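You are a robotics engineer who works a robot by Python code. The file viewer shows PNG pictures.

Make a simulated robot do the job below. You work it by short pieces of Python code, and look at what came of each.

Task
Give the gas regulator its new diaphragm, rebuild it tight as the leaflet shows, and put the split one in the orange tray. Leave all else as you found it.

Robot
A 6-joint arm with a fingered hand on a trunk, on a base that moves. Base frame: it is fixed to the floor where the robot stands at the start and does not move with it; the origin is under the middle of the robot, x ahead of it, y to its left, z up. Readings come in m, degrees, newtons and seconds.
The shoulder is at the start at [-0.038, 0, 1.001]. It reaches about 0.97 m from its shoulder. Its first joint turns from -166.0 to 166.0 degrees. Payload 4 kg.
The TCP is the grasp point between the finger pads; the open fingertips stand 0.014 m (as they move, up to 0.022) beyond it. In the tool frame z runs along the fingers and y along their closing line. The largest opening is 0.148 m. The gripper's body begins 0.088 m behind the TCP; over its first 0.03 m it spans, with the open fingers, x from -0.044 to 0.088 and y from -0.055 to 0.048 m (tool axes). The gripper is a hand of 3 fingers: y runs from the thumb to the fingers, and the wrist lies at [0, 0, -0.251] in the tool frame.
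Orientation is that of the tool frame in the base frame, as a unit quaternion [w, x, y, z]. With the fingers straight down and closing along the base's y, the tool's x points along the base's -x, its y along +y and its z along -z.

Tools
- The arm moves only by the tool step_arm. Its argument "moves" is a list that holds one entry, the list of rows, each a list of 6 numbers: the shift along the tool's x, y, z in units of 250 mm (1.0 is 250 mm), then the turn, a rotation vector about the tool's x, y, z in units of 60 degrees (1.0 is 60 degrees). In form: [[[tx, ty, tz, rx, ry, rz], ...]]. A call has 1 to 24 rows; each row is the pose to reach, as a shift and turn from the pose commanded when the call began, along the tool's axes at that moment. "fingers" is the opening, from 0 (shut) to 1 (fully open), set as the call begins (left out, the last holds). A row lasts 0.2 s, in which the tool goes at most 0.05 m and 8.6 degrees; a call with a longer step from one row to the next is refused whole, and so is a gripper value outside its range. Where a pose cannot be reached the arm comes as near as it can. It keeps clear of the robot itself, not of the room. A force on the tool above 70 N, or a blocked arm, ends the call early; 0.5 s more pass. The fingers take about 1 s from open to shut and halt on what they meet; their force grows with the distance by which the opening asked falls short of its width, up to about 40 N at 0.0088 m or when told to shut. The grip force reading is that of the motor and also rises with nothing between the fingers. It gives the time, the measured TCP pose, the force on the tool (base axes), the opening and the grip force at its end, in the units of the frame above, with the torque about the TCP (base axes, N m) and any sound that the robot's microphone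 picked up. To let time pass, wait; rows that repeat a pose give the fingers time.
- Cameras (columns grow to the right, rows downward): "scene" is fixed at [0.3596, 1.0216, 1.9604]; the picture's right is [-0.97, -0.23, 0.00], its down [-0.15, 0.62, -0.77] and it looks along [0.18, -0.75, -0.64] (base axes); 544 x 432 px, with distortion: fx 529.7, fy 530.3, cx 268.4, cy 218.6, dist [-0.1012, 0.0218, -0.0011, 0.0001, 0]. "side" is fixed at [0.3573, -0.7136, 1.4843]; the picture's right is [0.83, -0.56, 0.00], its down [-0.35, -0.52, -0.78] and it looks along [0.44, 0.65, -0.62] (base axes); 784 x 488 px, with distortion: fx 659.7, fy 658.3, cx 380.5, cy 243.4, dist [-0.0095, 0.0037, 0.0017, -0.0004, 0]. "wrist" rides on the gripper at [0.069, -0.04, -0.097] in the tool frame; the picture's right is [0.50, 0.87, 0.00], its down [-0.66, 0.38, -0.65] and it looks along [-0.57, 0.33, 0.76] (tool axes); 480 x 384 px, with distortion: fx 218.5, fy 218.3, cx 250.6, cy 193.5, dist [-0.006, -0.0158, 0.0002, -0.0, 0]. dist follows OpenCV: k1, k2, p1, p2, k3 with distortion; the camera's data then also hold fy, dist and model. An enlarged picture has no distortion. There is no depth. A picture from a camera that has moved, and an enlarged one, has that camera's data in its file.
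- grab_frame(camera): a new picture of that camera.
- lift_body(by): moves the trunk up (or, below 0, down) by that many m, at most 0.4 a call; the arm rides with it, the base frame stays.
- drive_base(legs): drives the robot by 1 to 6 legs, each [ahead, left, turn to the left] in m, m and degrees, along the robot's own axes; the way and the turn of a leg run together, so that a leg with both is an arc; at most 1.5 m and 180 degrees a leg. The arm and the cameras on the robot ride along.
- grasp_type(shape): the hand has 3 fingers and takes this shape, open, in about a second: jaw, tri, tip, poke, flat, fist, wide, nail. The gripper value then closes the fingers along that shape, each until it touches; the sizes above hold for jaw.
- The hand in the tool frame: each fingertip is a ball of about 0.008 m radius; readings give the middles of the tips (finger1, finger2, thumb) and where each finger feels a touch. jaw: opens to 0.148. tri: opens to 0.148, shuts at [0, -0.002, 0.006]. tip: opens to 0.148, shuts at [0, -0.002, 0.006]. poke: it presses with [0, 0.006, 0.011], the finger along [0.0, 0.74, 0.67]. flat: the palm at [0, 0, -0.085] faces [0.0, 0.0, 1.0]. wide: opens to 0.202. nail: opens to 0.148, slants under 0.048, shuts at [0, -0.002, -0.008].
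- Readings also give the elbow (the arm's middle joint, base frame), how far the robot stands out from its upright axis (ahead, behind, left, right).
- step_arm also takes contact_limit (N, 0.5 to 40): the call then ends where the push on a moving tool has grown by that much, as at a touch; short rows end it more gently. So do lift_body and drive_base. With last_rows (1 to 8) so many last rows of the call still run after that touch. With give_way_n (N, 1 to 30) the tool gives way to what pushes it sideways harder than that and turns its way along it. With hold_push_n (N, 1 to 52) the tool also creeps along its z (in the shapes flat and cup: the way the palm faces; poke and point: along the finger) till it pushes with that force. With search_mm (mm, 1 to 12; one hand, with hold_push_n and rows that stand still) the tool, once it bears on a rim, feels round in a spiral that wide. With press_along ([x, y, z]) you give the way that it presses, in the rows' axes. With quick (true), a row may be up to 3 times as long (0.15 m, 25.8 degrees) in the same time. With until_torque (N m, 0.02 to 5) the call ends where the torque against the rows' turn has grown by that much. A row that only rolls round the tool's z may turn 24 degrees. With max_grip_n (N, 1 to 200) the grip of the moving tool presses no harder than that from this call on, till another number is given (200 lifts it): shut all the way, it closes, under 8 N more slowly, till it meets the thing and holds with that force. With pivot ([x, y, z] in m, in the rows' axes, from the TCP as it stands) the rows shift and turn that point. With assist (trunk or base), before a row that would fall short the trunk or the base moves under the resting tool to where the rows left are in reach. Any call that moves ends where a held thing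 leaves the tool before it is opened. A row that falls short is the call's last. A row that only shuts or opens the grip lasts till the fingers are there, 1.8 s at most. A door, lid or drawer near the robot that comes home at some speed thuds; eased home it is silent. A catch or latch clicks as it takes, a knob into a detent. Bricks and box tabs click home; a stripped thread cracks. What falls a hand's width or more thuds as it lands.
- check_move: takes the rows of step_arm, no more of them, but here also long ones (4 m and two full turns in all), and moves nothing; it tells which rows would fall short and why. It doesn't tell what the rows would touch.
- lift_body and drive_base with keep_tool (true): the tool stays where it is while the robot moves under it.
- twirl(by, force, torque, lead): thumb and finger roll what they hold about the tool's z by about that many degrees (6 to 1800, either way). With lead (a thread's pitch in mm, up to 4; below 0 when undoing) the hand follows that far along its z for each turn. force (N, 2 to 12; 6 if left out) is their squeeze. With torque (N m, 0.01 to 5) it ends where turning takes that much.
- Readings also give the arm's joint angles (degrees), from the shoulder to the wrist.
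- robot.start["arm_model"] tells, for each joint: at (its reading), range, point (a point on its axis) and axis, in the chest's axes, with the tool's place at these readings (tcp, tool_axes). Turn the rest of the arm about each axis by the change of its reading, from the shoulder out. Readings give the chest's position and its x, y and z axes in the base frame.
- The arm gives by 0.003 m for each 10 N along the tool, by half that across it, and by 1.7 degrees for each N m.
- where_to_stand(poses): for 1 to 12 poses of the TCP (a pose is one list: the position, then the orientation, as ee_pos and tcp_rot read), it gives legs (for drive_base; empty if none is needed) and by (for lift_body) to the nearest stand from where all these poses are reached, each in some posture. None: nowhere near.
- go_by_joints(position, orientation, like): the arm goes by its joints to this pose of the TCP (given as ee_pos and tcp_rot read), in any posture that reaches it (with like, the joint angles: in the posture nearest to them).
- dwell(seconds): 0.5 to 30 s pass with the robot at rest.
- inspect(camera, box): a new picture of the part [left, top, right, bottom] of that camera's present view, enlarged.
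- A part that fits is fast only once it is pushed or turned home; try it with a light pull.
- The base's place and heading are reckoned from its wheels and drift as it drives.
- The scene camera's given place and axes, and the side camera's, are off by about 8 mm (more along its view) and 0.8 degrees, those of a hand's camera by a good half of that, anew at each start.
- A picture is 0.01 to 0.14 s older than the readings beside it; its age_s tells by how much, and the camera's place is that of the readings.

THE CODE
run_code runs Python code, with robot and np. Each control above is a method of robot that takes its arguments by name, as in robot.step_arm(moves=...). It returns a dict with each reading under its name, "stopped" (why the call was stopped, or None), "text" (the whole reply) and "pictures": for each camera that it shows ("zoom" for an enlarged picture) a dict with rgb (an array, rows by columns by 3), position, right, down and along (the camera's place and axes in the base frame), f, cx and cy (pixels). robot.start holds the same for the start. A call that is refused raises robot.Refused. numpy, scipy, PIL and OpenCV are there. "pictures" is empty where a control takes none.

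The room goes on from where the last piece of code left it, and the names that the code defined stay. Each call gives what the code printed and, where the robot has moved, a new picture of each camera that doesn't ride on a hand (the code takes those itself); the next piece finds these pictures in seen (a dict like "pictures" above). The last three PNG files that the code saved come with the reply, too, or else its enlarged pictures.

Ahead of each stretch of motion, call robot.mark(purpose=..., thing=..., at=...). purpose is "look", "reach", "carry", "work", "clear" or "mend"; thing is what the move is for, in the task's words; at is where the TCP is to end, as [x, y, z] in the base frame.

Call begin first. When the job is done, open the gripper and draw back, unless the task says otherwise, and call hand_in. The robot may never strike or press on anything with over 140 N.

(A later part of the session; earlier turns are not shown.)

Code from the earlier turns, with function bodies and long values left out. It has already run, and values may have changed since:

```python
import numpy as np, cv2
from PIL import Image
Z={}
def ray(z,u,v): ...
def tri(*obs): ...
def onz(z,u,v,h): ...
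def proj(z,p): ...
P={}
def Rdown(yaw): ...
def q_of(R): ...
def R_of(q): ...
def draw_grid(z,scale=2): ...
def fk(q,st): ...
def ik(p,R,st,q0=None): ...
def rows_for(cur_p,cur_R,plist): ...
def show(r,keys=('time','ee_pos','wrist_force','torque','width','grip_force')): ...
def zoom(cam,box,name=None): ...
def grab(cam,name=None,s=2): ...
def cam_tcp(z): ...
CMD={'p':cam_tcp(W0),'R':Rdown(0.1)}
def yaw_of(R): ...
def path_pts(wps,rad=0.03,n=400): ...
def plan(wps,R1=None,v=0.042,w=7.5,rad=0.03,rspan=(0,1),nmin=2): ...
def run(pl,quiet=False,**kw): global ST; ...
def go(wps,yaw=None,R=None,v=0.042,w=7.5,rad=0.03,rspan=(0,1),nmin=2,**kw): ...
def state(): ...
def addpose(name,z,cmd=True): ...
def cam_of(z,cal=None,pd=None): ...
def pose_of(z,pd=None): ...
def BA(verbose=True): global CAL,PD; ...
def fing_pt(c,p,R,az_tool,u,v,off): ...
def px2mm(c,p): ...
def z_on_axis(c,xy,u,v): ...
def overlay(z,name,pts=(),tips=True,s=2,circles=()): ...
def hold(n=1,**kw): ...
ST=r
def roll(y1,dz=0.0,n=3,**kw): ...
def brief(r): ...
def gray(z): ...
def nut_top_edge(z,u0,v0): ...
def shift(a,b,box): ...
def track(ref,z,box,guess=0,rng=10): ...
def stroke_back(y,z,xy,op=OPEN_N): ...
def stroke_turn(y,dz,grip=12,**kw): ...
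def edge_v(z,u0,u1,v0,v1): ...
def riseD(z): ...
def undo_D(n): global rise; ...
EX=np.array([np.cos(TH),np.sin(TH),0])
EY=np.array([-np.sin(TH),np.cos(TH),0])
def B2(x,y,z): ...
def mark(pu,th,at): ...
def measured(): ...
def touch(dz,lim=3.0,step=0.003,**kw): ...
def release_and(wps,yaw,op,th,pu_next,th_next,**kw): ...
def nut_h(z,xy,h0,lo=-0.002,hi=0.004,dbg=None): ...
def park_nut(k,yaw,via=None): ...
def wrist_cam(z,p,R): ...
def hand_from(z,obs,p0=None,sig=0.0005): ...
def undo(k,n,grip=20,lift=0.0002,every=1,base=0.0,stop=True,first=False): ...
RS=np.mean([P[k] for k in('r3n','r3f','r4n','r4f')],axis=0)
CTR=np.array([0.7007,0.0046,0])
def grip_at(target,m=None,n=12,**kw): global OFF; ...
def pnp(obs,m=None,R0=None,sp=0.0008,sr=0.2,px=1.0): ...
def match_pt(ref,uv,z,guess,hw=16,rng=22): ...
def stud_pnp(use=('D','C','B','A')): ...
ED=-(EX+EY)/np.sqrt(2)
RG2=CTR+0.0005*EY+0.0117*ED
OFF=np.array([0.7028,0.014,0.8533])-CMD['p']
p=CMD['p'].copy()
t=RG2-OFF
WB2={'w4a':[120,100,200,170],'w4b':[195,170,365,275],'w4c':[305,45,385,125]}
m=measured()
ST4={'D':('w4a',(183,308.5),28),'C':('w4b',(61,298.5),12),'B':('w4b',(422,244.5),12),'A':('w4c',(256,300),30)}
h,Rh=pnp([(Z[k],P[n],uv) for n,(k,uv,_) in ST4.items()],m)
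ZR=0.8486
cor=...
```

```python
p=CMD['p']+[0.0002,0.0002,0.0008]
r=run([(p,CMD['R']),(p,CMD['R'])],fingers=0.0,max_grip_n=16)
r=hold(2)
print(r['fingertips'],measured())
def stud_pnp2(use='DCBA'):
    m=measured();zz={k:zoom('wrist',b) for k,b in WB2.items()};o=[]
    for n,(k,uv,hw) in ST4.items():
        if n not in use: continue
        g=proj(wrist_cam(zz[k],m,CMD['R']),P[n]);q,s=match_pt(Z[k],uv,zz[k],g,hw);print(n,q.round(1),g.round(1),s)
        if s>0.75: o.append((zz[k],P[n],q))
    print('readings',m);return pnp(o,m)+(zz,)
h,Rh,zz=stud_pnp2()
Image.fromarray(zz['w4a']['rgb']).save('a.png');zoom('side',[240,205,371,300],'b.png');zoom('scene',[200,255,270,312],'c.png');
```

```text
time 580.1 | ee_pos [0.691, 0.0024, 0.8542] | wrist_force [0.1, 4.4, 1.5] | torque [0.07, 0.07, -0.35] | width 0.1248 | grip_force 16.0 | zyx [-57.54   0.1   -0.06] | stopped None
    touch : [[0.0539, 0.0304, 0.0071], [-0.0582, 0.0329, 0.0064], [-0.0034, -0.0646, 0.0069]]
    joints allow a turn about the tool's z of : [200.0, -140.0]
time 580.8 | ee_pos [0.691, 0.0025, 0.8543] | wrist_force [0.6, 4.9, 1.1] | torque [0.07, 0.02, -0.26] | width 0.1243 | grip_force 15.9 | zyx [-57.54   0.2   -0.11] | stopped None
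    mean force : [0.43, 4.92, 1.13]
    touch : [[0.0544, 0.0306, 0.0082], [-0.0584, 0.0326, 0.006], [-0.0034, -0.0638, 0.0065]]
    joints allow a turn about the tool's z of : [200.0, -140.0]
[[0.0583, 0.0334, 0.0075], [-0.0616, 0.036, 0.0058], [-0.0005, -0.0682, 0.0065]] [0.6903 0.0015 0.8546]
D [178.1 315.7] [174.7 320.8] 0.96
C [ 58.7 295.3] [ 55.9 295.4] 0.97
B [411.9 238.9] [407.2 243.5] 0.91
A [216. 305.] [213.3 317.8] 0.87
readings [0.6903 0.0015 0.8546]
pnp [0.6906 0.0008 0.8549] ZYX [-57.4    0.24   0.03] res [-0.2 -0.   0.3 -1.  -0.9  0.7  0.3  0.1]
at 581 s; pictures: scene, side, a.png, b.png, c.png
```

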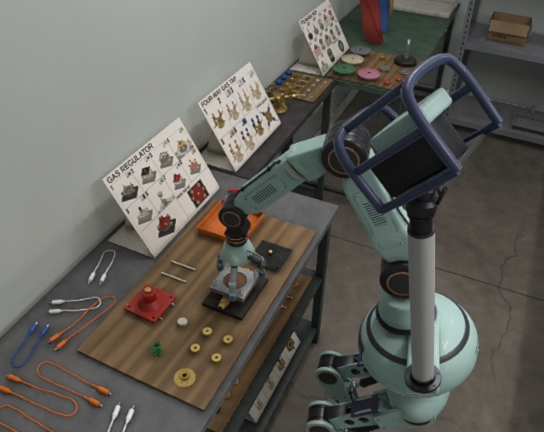

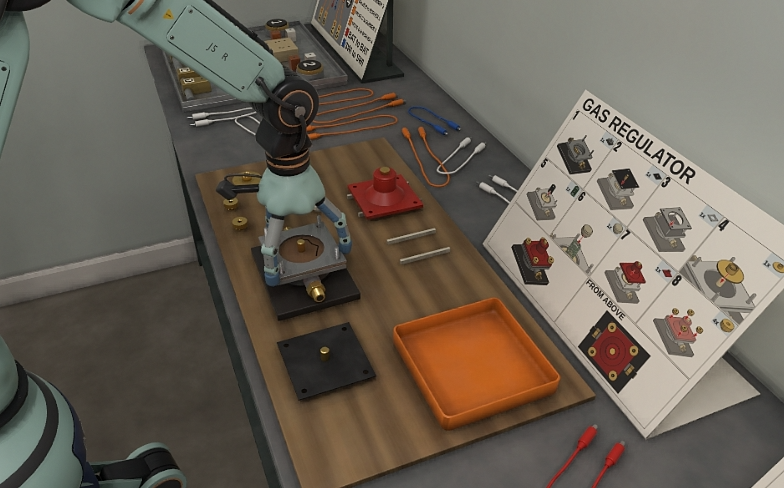

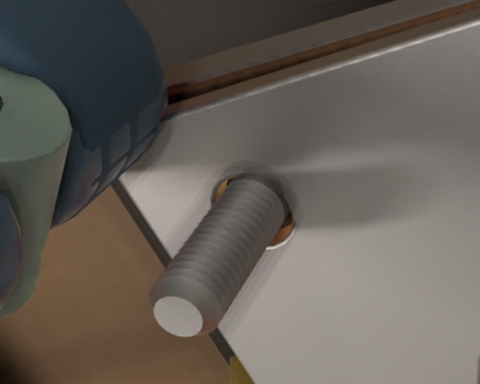

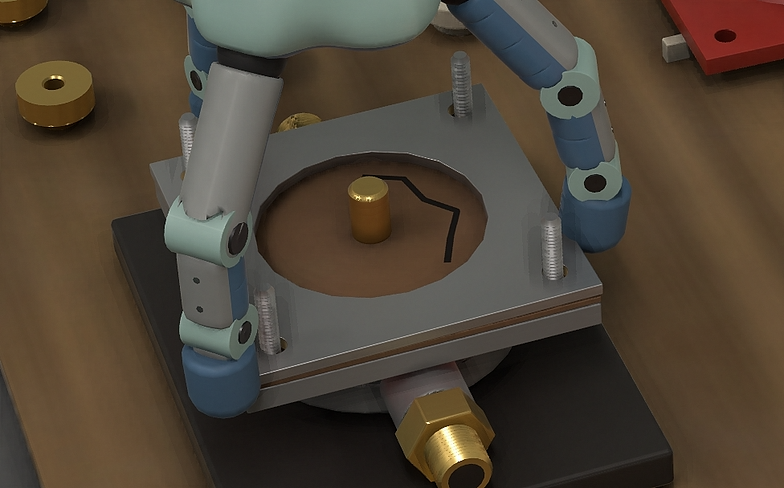

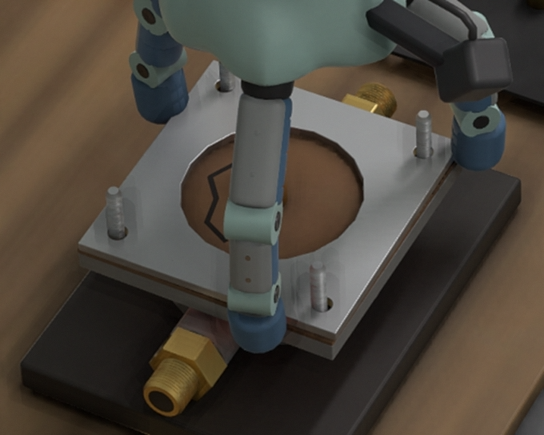

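```python
RG3=CTR-0.025*EY
mark('mend','clamp ring of the gas regulator',RG3+[0,0,0.8535])
OFF=np.array([0.0004,0.0003,-0.002])
p=CMD['p'].copy();t=RG3-OFF
run([(p,CMD['R']),(p+[0,0,0.0005],CMD['R']),(p+[0,0,0.005],CMD['R']),(p+[0,0,0.018],CMD['R'])],fingers=0.97,quiet=True)
r=go([np.r_[p[:2],0.893-OFF[2]],t+[0,0,0.893],t+[0,0,0.8535]],yaw=-12.05,v=0.018,rad=0.01,rspan=(0.05,0.65))
state();grab('wrist','a.png');Z['s16']=zoom('side',[240,205,371,300],'b.png');Z['c16']=zoom('scene',[200,255,270,312],'c.png');
```

```text
time 586.3 | ee_pos [0.6937, -0.0193, 0.8532] | wrist_force [-0.2, -0.1, -0.3] | torque [0.0, -0.03, -0.01] | width 0.1446 | grip_force 0.0 | zyx [-12.29   0.22  -0.14] | stopped None
    joints allow a turn about the tool's z of : [250.0, -90.0]
cmd [ 0.6951 -0.0201  0.8555] cam [ 0.6938 -0.0209  0.8536] ee [ 0.6937 -0.0193  0.8532] fk [ 0.6936 -0.0188  0.8533] yaw cmd -12.05
at 586 s; pictures: scene, side, a.png, b.png, c.png
```

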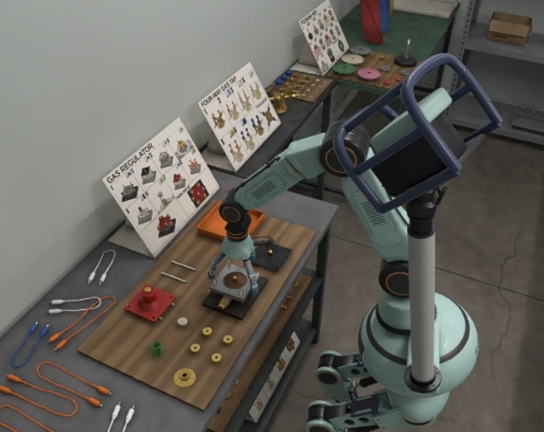

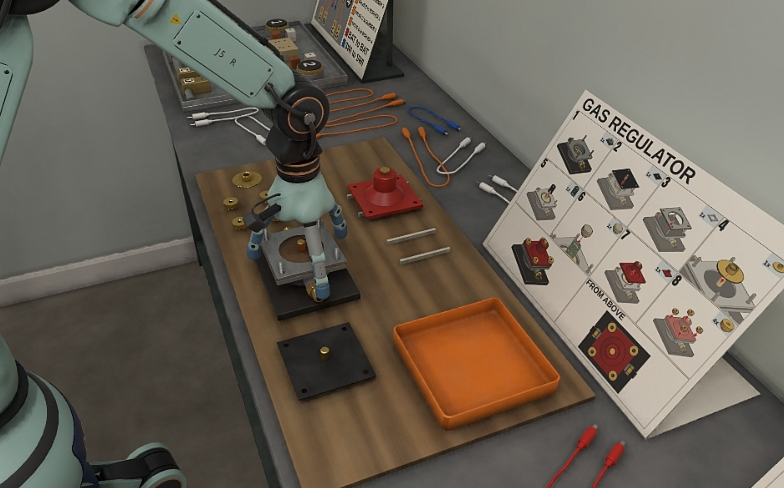

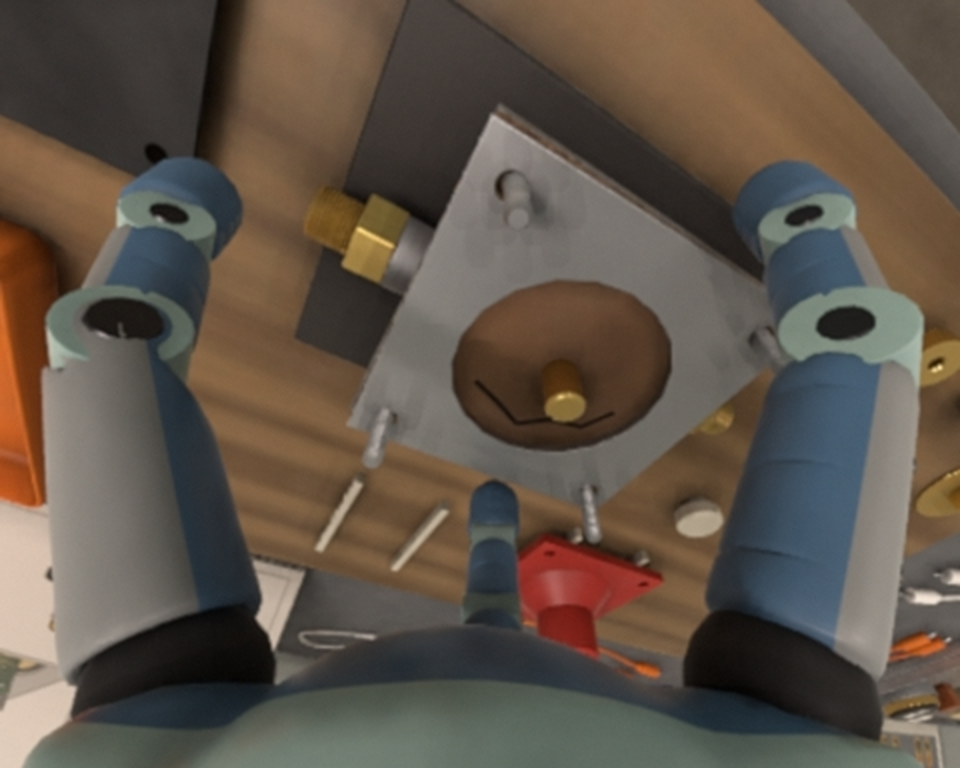

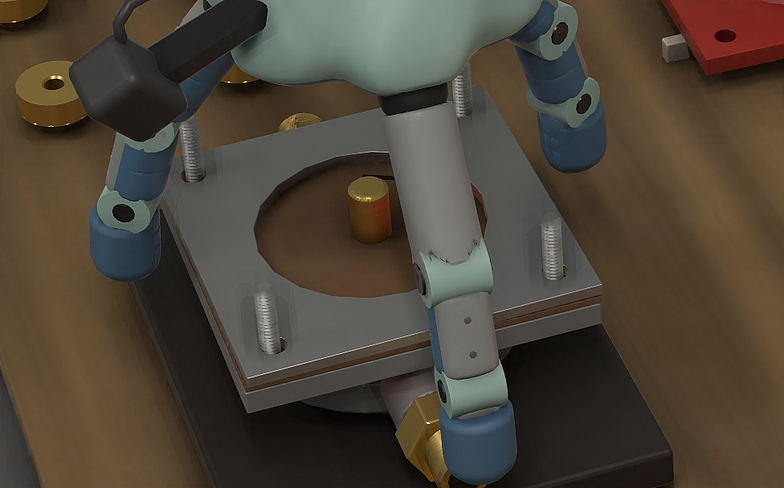

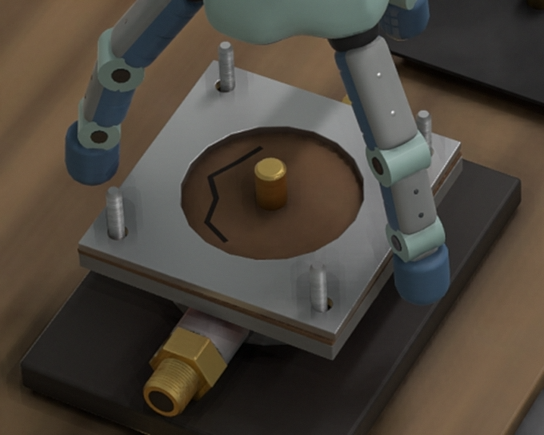

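```python
p=CMD['p']+[0.0014,-0.0003,0.0]
r=run([(p,CMD['R']),(p,CMD['R'])],fingers=0.0,max_grip_n=18)
r=hold(3)
print(r['fingertips'],measured())
grab('wrist','a.png');zoom('side',[240,205,371,300],'b.png');zoom('scene',[200,255,270,312],'c.png');
```

```text
time 587.1 | ee_pos [0.6956, -0.0194, 0.8539] | wrist_force [0.9, 0.6, 0.3] | torque [0.02, -0.02, 0.04] | width 0.1285 | grip_force 0.1 | zyx [-12.29   0.1   -0.13] | stopped None
    touch : [[0.0545, 0.0357, 0.007], [-0.053, 0.0356, 0.0064], None]
    joints allow a turn about the tool's z of : [250.0, -90.0]
time 588.3 | ee_pos [0.6969, -0.0181, 0.8542] | wrist_force [1.0, 6.7, 1.2] | torque [0.08, 0.01, -0.02] | width 0.1198 | grip_force 17.8 | zyx [-12.29   0.11  -0.01] | stopped None
    mean force : [0.51, 0.92, 0.27]
    touch : [[0.055, 0.032, 0.0074], [-0.0531, 0.0286, 0.0073], None]
    joints allow a turn about the tool's z of : [250.0, -90.0]
[[0.0597, 0.0321, 0.0068], [-0.0586, 0.028, 0.0072], [0.0001, -0.0522, 0.0063]] [ 0.6973 -0.0188  0.8542]
at 590 s; pictures: scene, side, a.png, b.png, c.png
```

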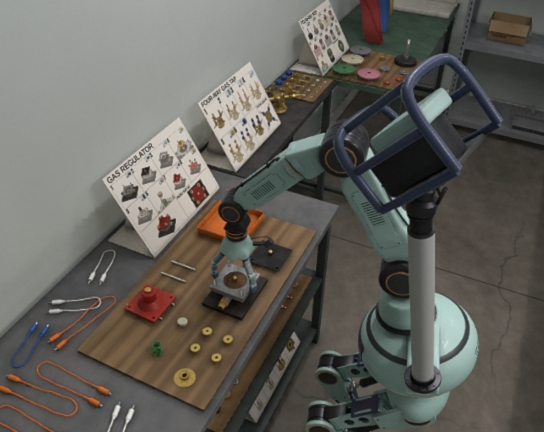

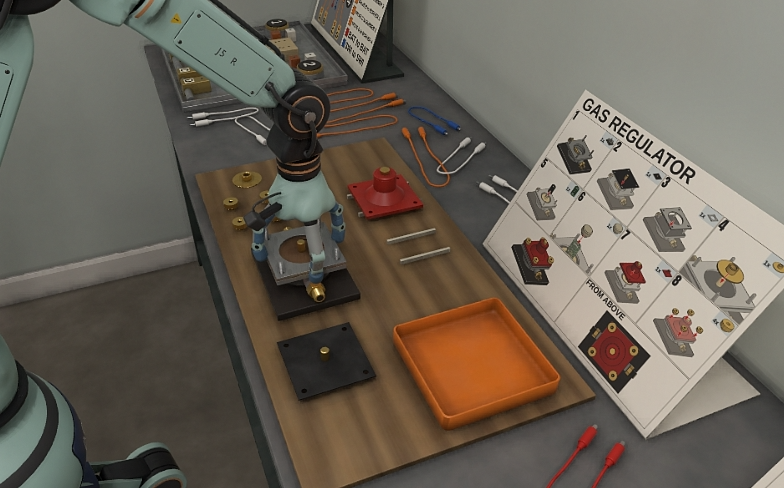

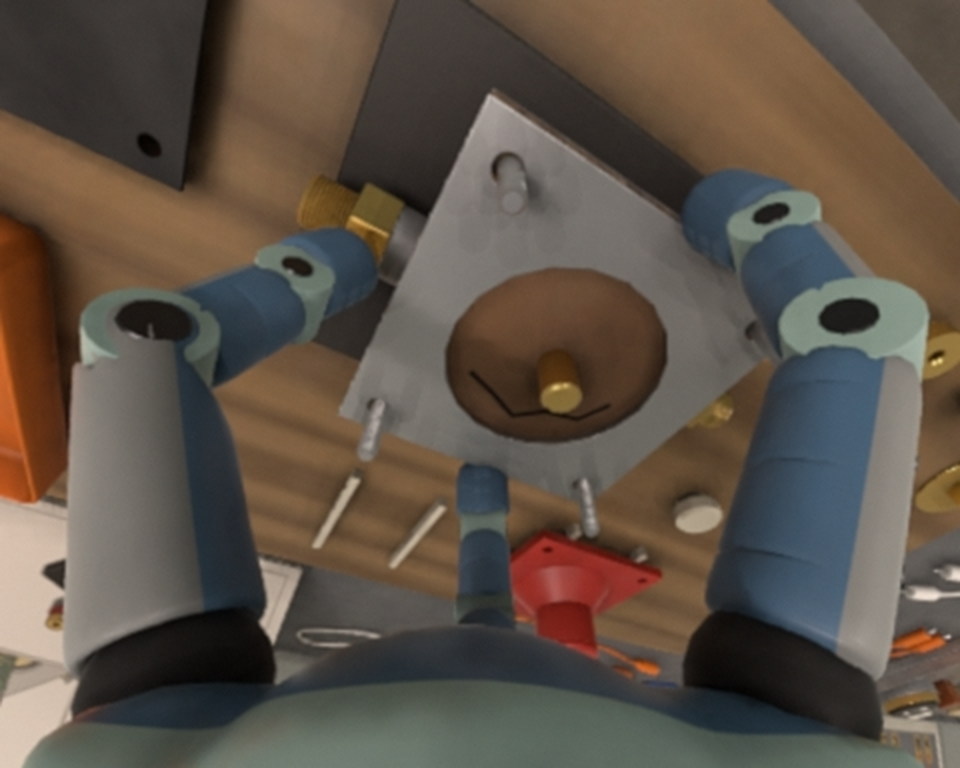

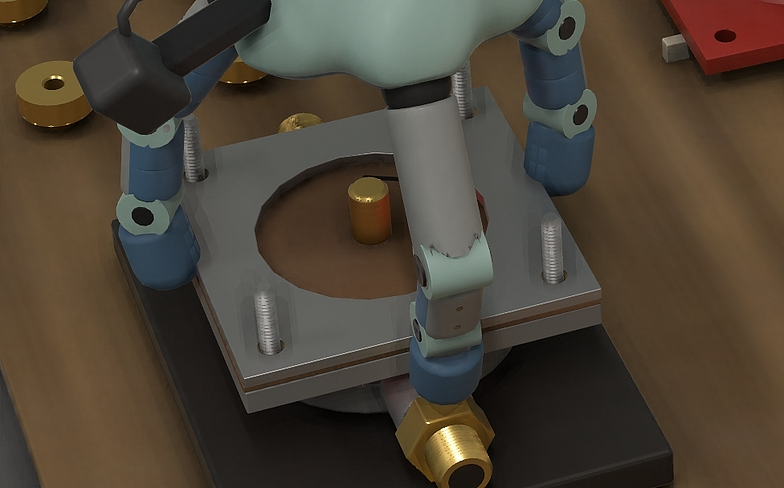

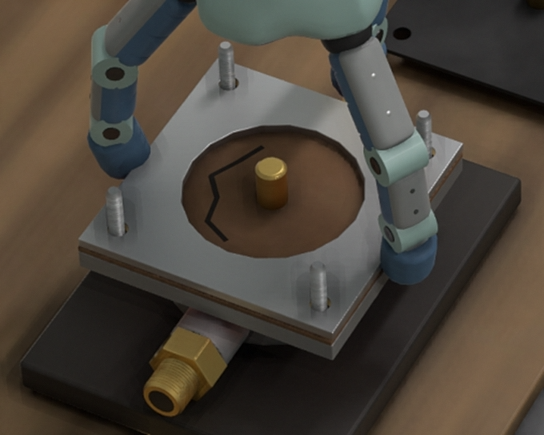

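```python
r=robot.dwell(seconds=0.5);ST=r;show(r);print(r['fingertips'],measured())
```

```text
time 592.2 | ee_pos [0.6969, -0.017, 0.8542] | wrist_force [2.0, 8.2, 0.4] | torque [0.08, 0.0, 0.01] | width 0.0977 | grip_force 18.1 | zyx [-12.29   0.13   0.1 ] | stopped None
    mean force : [1.44, 7.5, 0.62]
    touch : [[0.0556, 0.0289, 0.0065], [-0.0526, 0.0276, 0.0069], None]
[[0.0602, 0.0294, 0.0073], [-0.0577, 0.0274, 0.007], [0.0006, -0.0452, 0.0065]] [ 0.6973 -0.0183  0.8542]
at 592 s; pictures: scene, side
```

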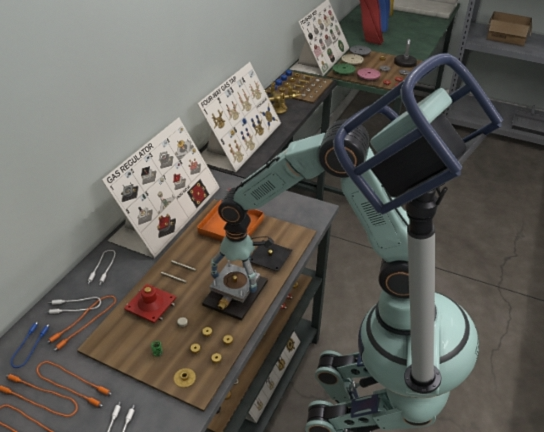

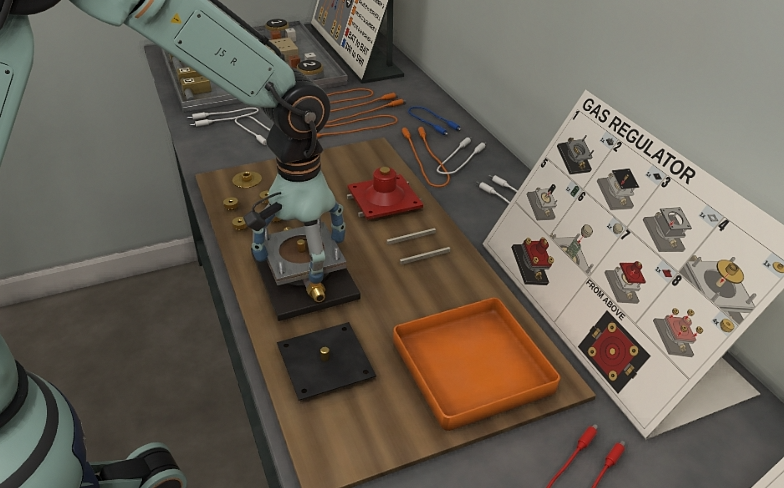

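```python
p=CMD['p']+0.004*EY
r=run([(CMD['p']+0.002*EY,CMD['R']),(p,CMD['R']),(p,CMD['R']),(p,CMD['R']),(p,CMD['R'])]);print(r['fingertips'],measured())
zoom('side',[240,205,371,300],'b.png');
```

```text
time 595.5 | ee_pos [0.6974, -0.0143, 0.855] | wrist_force [0.2, 3.3, 1.4] | torque [0.05, -0.01, 0.01] | width 0.0964 | grip_force 17.8 | zyx [-12.29   0.11  -0.01] | stopped None
    mean force : [0.98, 3.65, 0.83]
    touch : [[0.0546, 0.0266, 0.0067], [-0.053, 0.0246, 0.0064], None]
    joints allow a turn about the tool's z of : [250.0, -90.0]
[[0.0604, 0.0249, 0.0065], [-0.0583, 0.0242, 0.0069], [0.0006, -0.0452, 0.0065]] [ 0.6988 -0.015   0.8544]
at 596 s; pictures: scene, side, b.png
```

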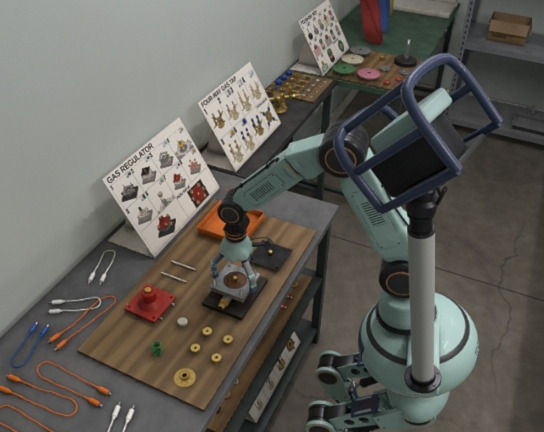

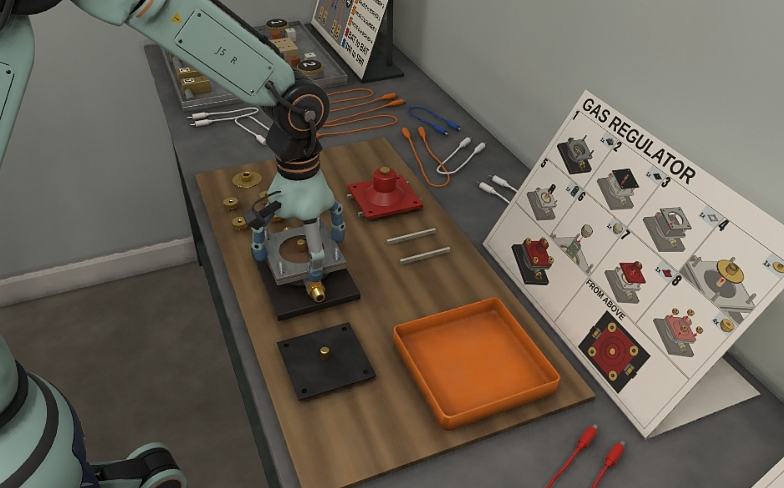

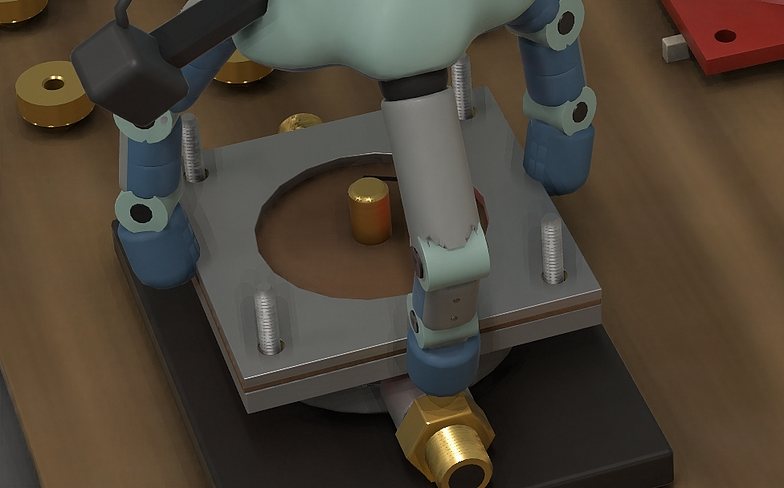

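```python
p=CMD['p']+0.0036*EY+0.0002*EX
r=run([(CMD['p']+0.002*EY,CMD['R']),(p,CMD['R']),(p,CMD['R']),(p,CMD['R'])]);print(r['fingertips'],measured())
zoom('side',[240,205,371,300],'b.png');grab('wrist','a.png');
```

```text
time 598.7 | ee_pos [0.6988, -0.0108, 0.8525] | wrist_force [1.2, -0.8, 2.2] | torque [0.05, 0.04, -0.01] | width 0.0958 | grip_force 17.9 | zyx [-12.29   0.11  -0.01] | stopped None
    mean force : [1.32, 0.31, 2.32]
    touch : [[0.0539, 0.0243, 0.0068], [-0.0545, 0.0231, 0.0072], None]
    joints allow a turn about the tool's z of : [250.0, -90.0]
[[0.059, 0.0242, 0.0058], [-0.0591, 0.0226, 0.0064], [0.0006, -0.0452, 0.0065]] [ 0.698  -0.0123  0.8538]
at 599 s; pictures: scene, side, b.png, a.png
```

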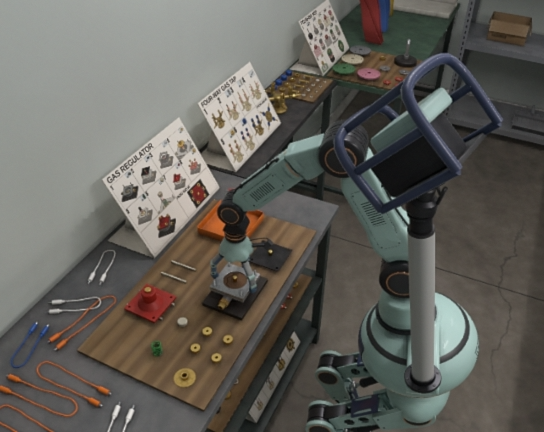

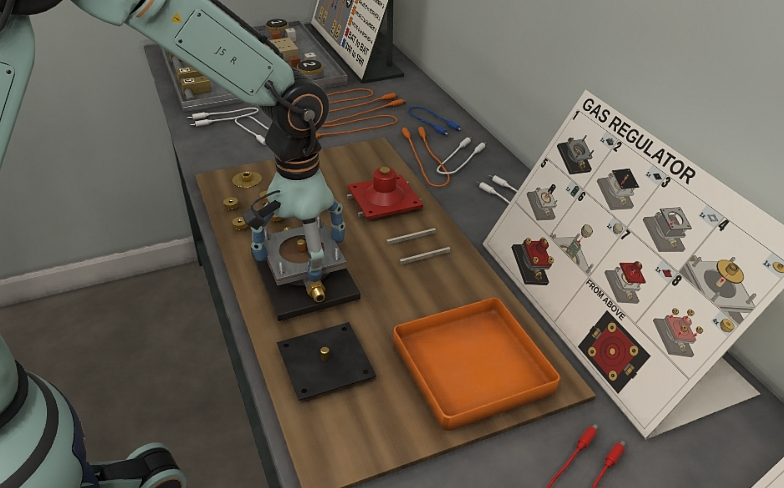

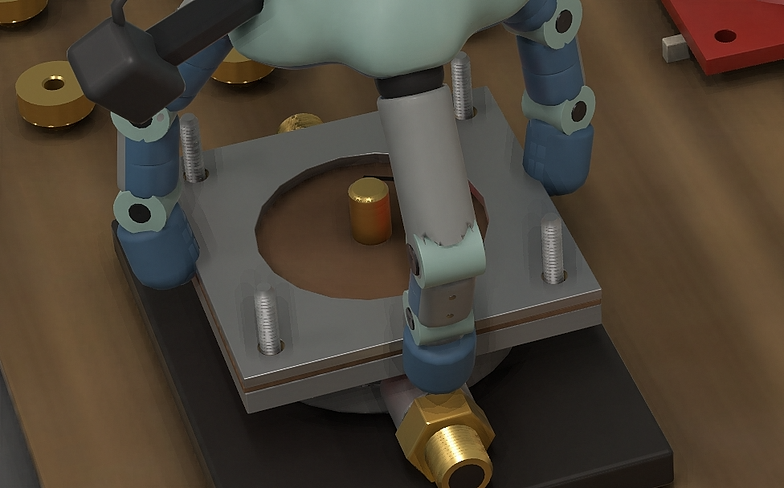

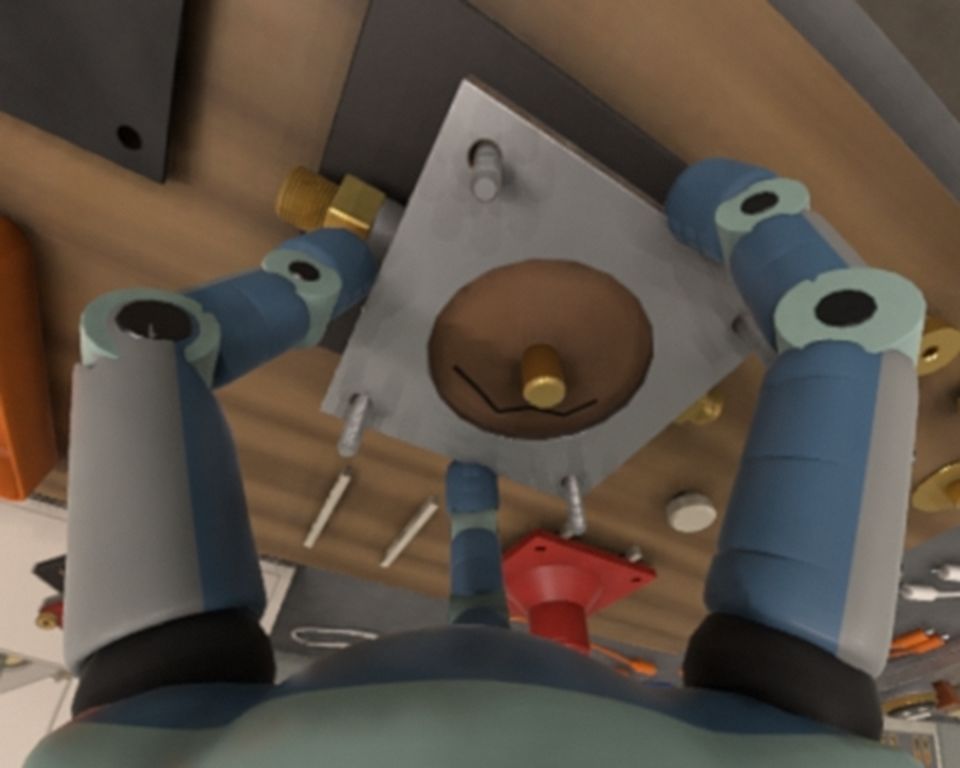

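```python
mark('carry','clamp ring of the gas regulator',RS*[1,1,0]-0.017*EY+[0,0,0.808])
RING0={'cmd':CMD['p'].copy(),'w':grab('wrist'),'m':measured()}
p=CMD['p']+0.0003*EX
r=run([(p+[0,0,d],CMD['R']) for d in (0.0015,0.004,0.007,0.010,0.010,0.010)]);print(r['fingertips'])
zoom('side',[240,205,371,300],'b.png');zoom('scene',[200,255,270,312],'c.png');grab('wrist','a.png');
```

```text
time 600.1 | ee_pos [0.6976, -0.0115, 0.8634] | wrist_force [0.4, 0.0, -3.3] | torque [-0.05, -0.03, -0.02] | width 0.0958 | grip_force 18.0 | zyx [-12.29   0.2   -0.25] | stopped None
    mean force : [-0.08, -0.32, -2.11]
    touch : [[0.0549, 0.0249, 0.0068], [-0.0532, 0.0225, 0.0073], [0.0005, -0.0382, 0.0069]]
    joints allow a turn about the tool's z of : [250.0, -90.0]
[[0.059, 0.0242, 0.0058], [-0.0583, 0.0234, 0.0069], [0.0006, -0.0452, 0.0065]]
at 600 s; pictures: scene, side, b.png, c.png, a.png
```

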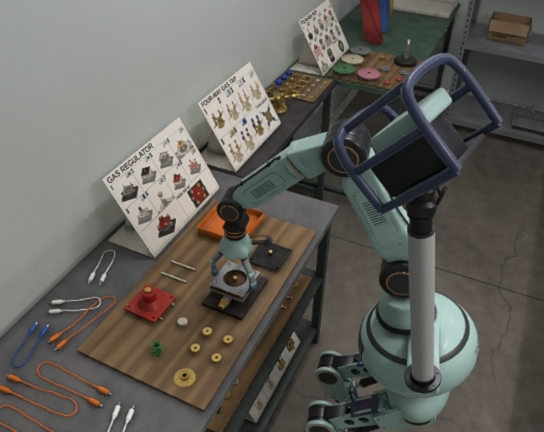

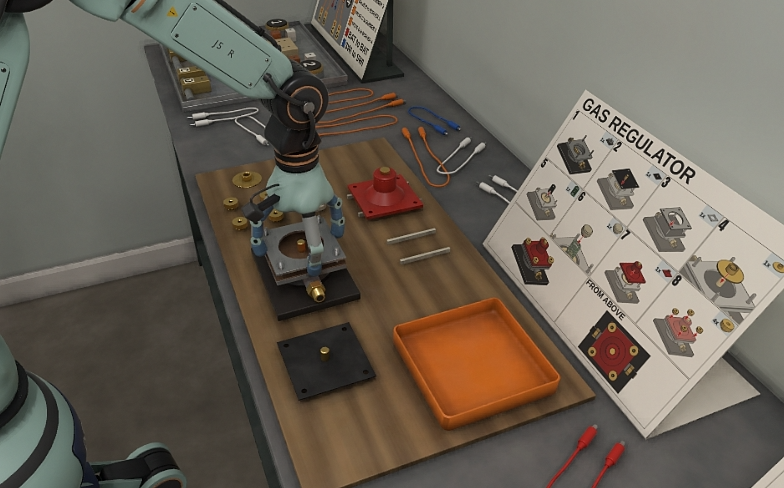

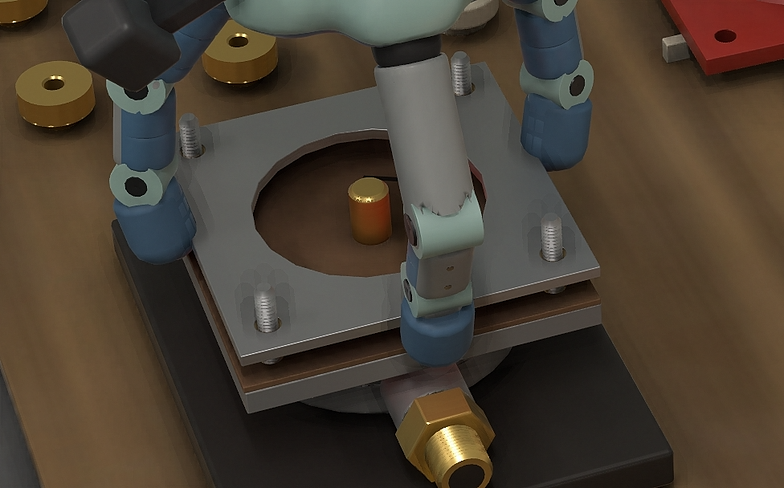

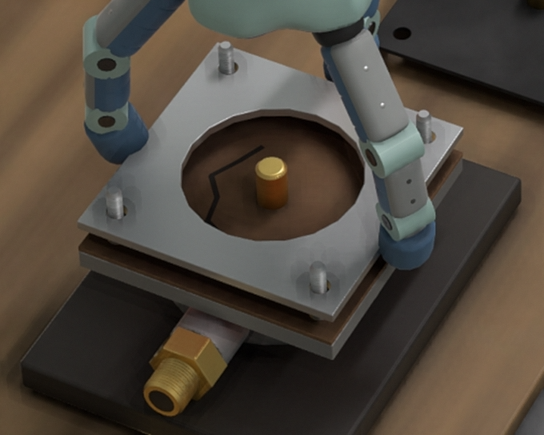

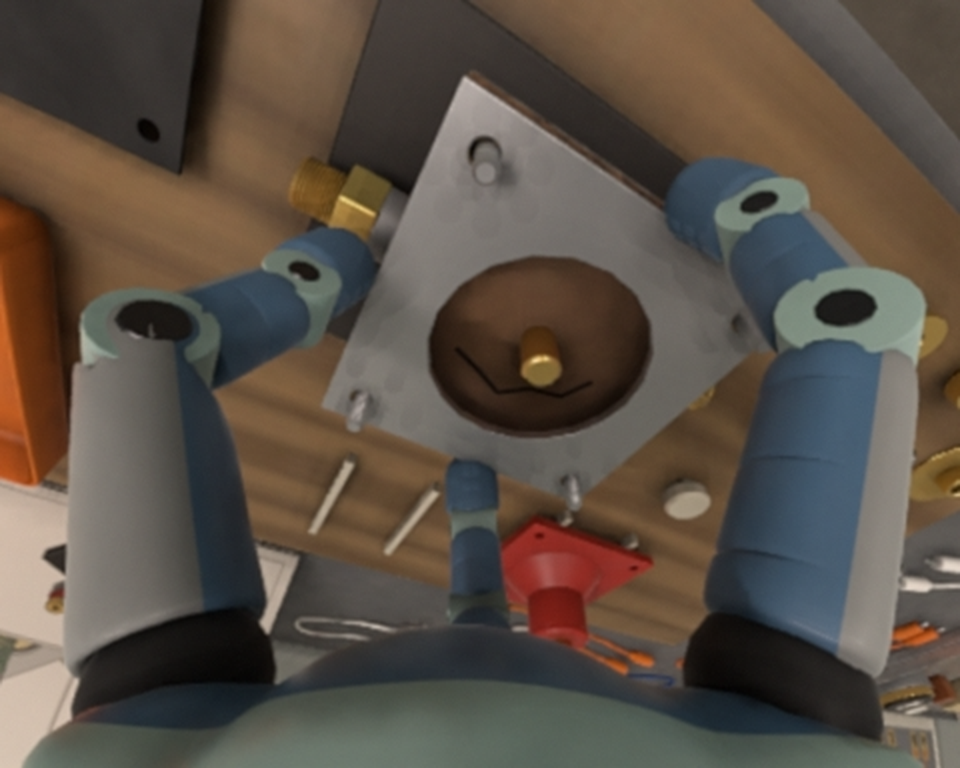

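```python
p=CMD['p'].copy();OFF=RING0['m']-RING0['cmd'];print(OFF)
RH=RING0['m']*[1,1,0]-CTR;print(RH@EX,RH@EY)
t=RS*[1,1,0]+RH-np.array([-0.0003,0.0003,-0.002])
r=go([p+[0,0,0.04],t+[0,0,0.90],t+[0,0,0.813]],v=0.018,rad=0.02)
zoom('side',[355,195,475,290],'b.png');zoom('scene',[140,240,215,300],'c.png');grab('wrist','a.png');print(measured())
```

```text
[-0.0002  0.0008 -0.0017]
0.000925908575308594 -0.017062670131123094
time 602.8 | ee_pos [0.8134, -0.0371, 0.9011] | wrist_force [-0.8, 0.4, -2.5] | torque [-0.02, 0.05, 0.0] | width 0.0957 | grip_force 18.7 | zyx [-12.29   0.32  -0.26] | stopped stopped in row 12: the held thing left the tool; the commanded pose is now the measured one
    touch : [[0.0554, 0.0233, 0.0063], [-0.0534, 0.0231, 0.0066], None]
    joints allow a turn about the tool's z of : [250.0, -90.0]
    stopped in row 12 : the held thing left the tool; the commanded pose is now the measured one
[ 0.8138 -0.0373  0.9018]
at 605 s; pictures: scene, side, b.png, c.png, a.png
```

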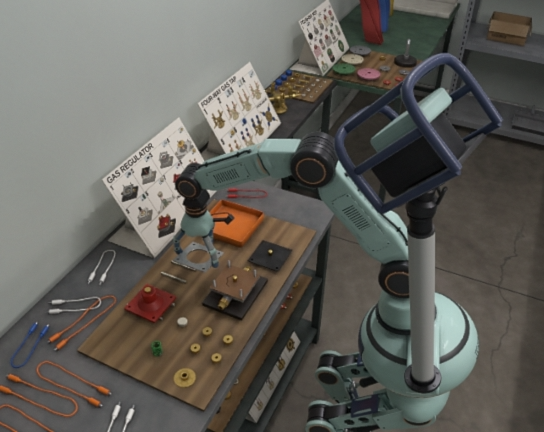

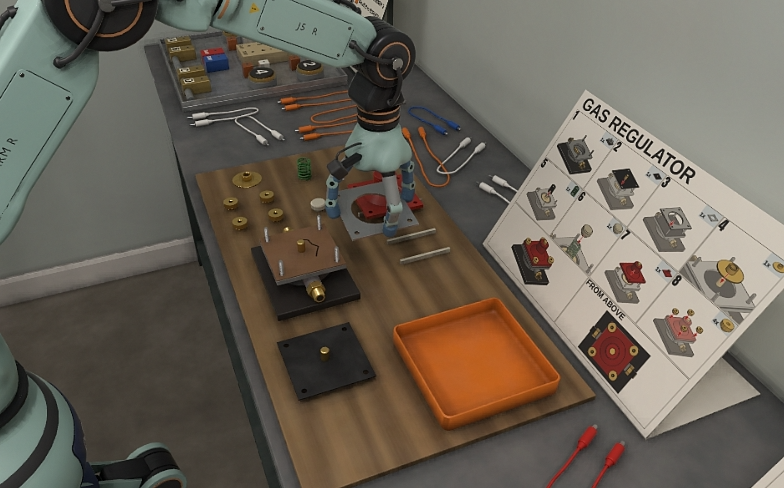

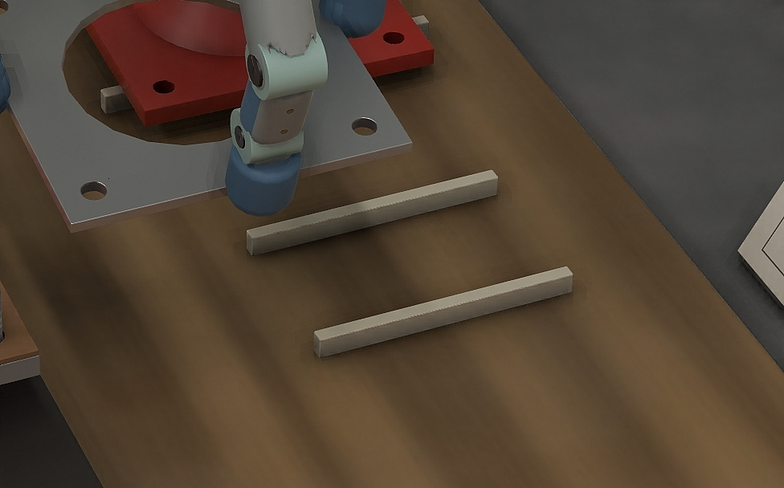

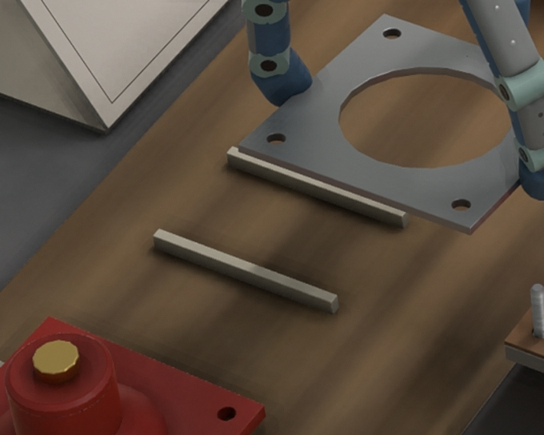

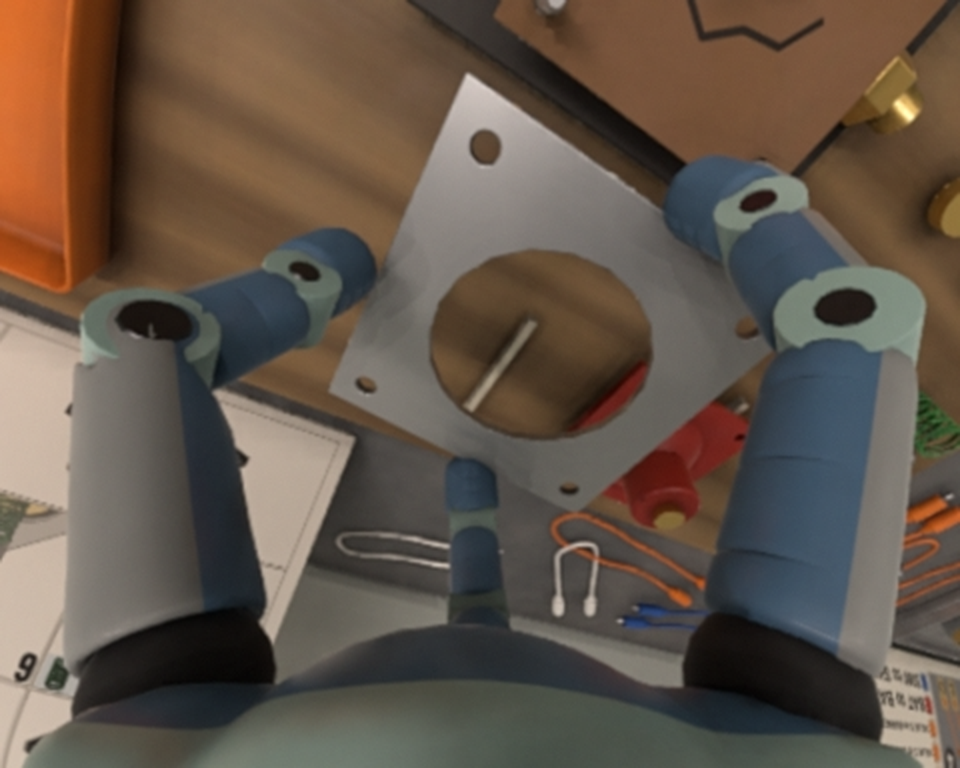

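```python
CMD['p']=np.array([0.8138,-0.0373,0.9018]);CMD['R']=R_of(ST['tcp_rot'])
t=RS*[1,1,0]+RH
r=go([t+[0,0,0.87],t+[0,0,0.812]],yaw=-12.05,v=0.022,rad=0.03)
zoom('side',[355,195,475,290],'b.png');zoom('scene',[140,240,215,300],'c.png');grab('wrist','a.png');print(measured(),r['fingertips'])
```

```text
time 608.7 | ee_pos [0.8933, -0.0536, 0.8109] | wrist_force [-0.2, 0.0, -2.0] | torque [-0.05, 0.01, -0.04] | width 0.0956 | grip_force 17.7 | zyx [-12.17   0.2   -0.25] | stopped None
    touch : [[0.0551, 0.0244, 0.0072], [-0.0536, 0.0228, 0.0079], None]
    joints allow a turn about the tool's z of : [250.0, -90.0]
[ 0.893  -0.0541  0.8114] [[0.0603, 0.0243, 0.0075], [-0.0583, 0.0234, 0.0069], [0.0006, -0.0452, 0.0065]]
at 611 s; pictures: scene, side, b.png, c.png, a.png
```

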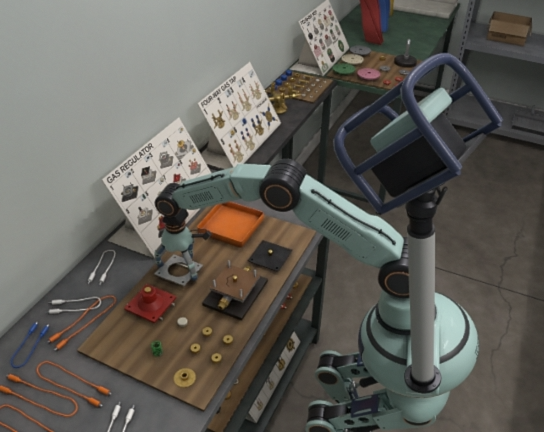

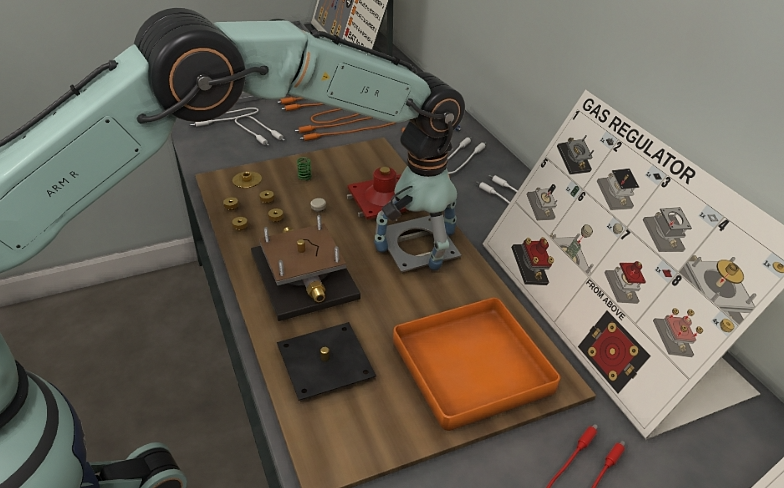

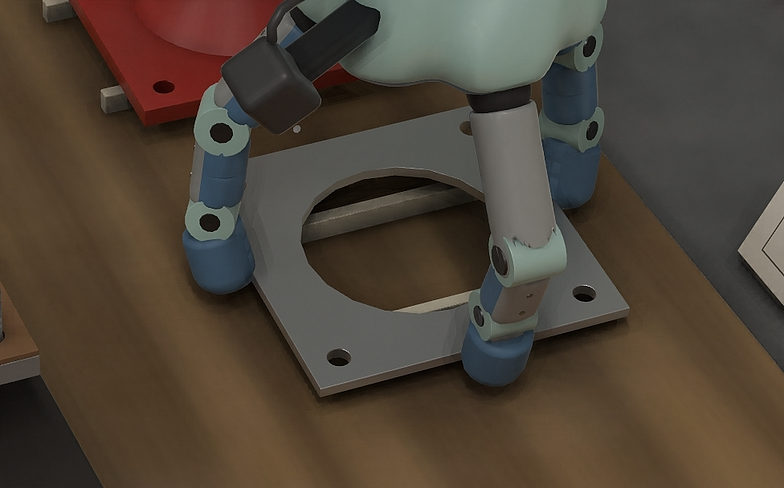

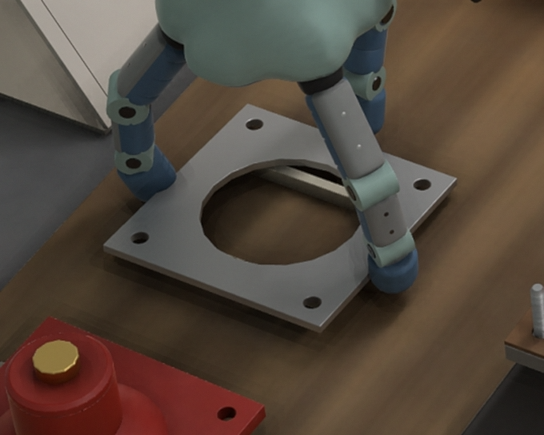

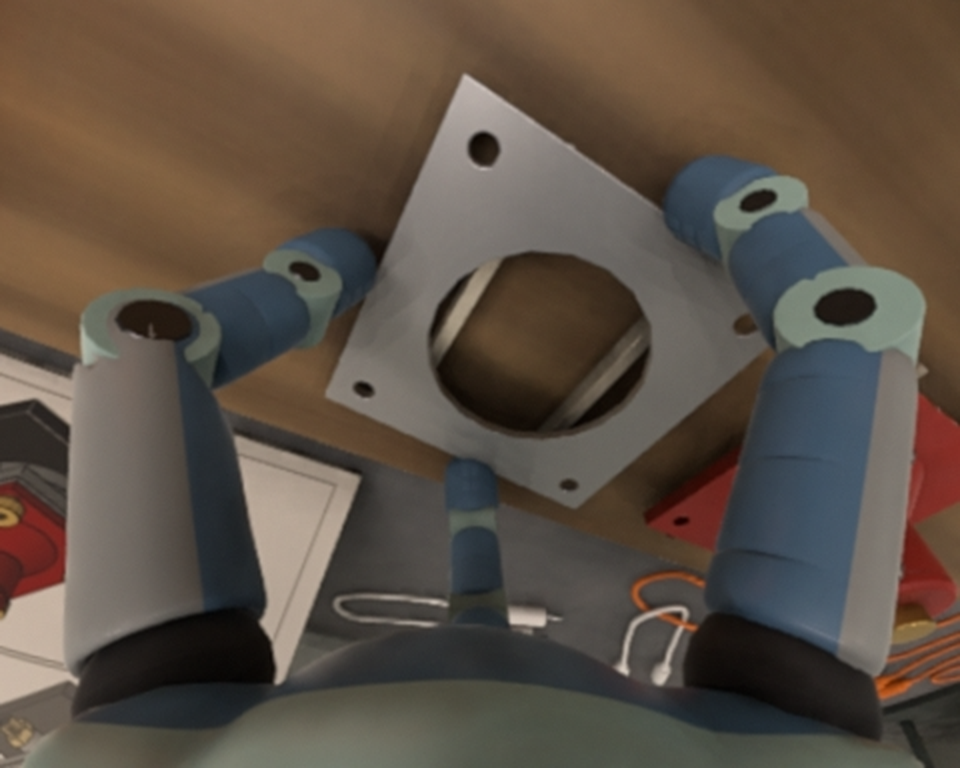

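```python
OFF=measured()-CMD['p']
r=touch(-0.007,lim=3,step=0.002);print(r['fingertips'])
zoom('side',[355,195,475,290],'b.png');grab('wrist','a.png');
```

```text
time 614.2 | ee_pos [0.8928, -0.0531, 0.8078] | wrist_force [-0.1, 0.2, 1.8] | torque [-0.01, 0.02, -0.01] | width 0.0954 | grip_force 18.1 | zyx [-12.29   0.1   -0.13] | stopped stopped in row 4: the force on the tool changed by as much as was asked; the commanded pose now lies on the row's line, as far along as the tool got
    touch : [[0.0547, 0.024, 0.0069], [-0.0532, 0.0233, 0.0069], [-0.0005, -0.038, 0.0068]]
    joints allow a turn about the tool's z of : [250.0, -90.0]
    stopped in row 4 : the force on the tool changed by as much as was asked; the commanded pose now lies on the row's line, as far along as the tool got
   measured [ 0.8927 -0.0535  0.8081]
[[0.0603, 0.0243, 0.0075], [-0.0583, 0.0234, 0.0069], [0.0006, -0.0452, 0.0065]]
at 614 s; pictures: scene, side, b.png, a.png
```

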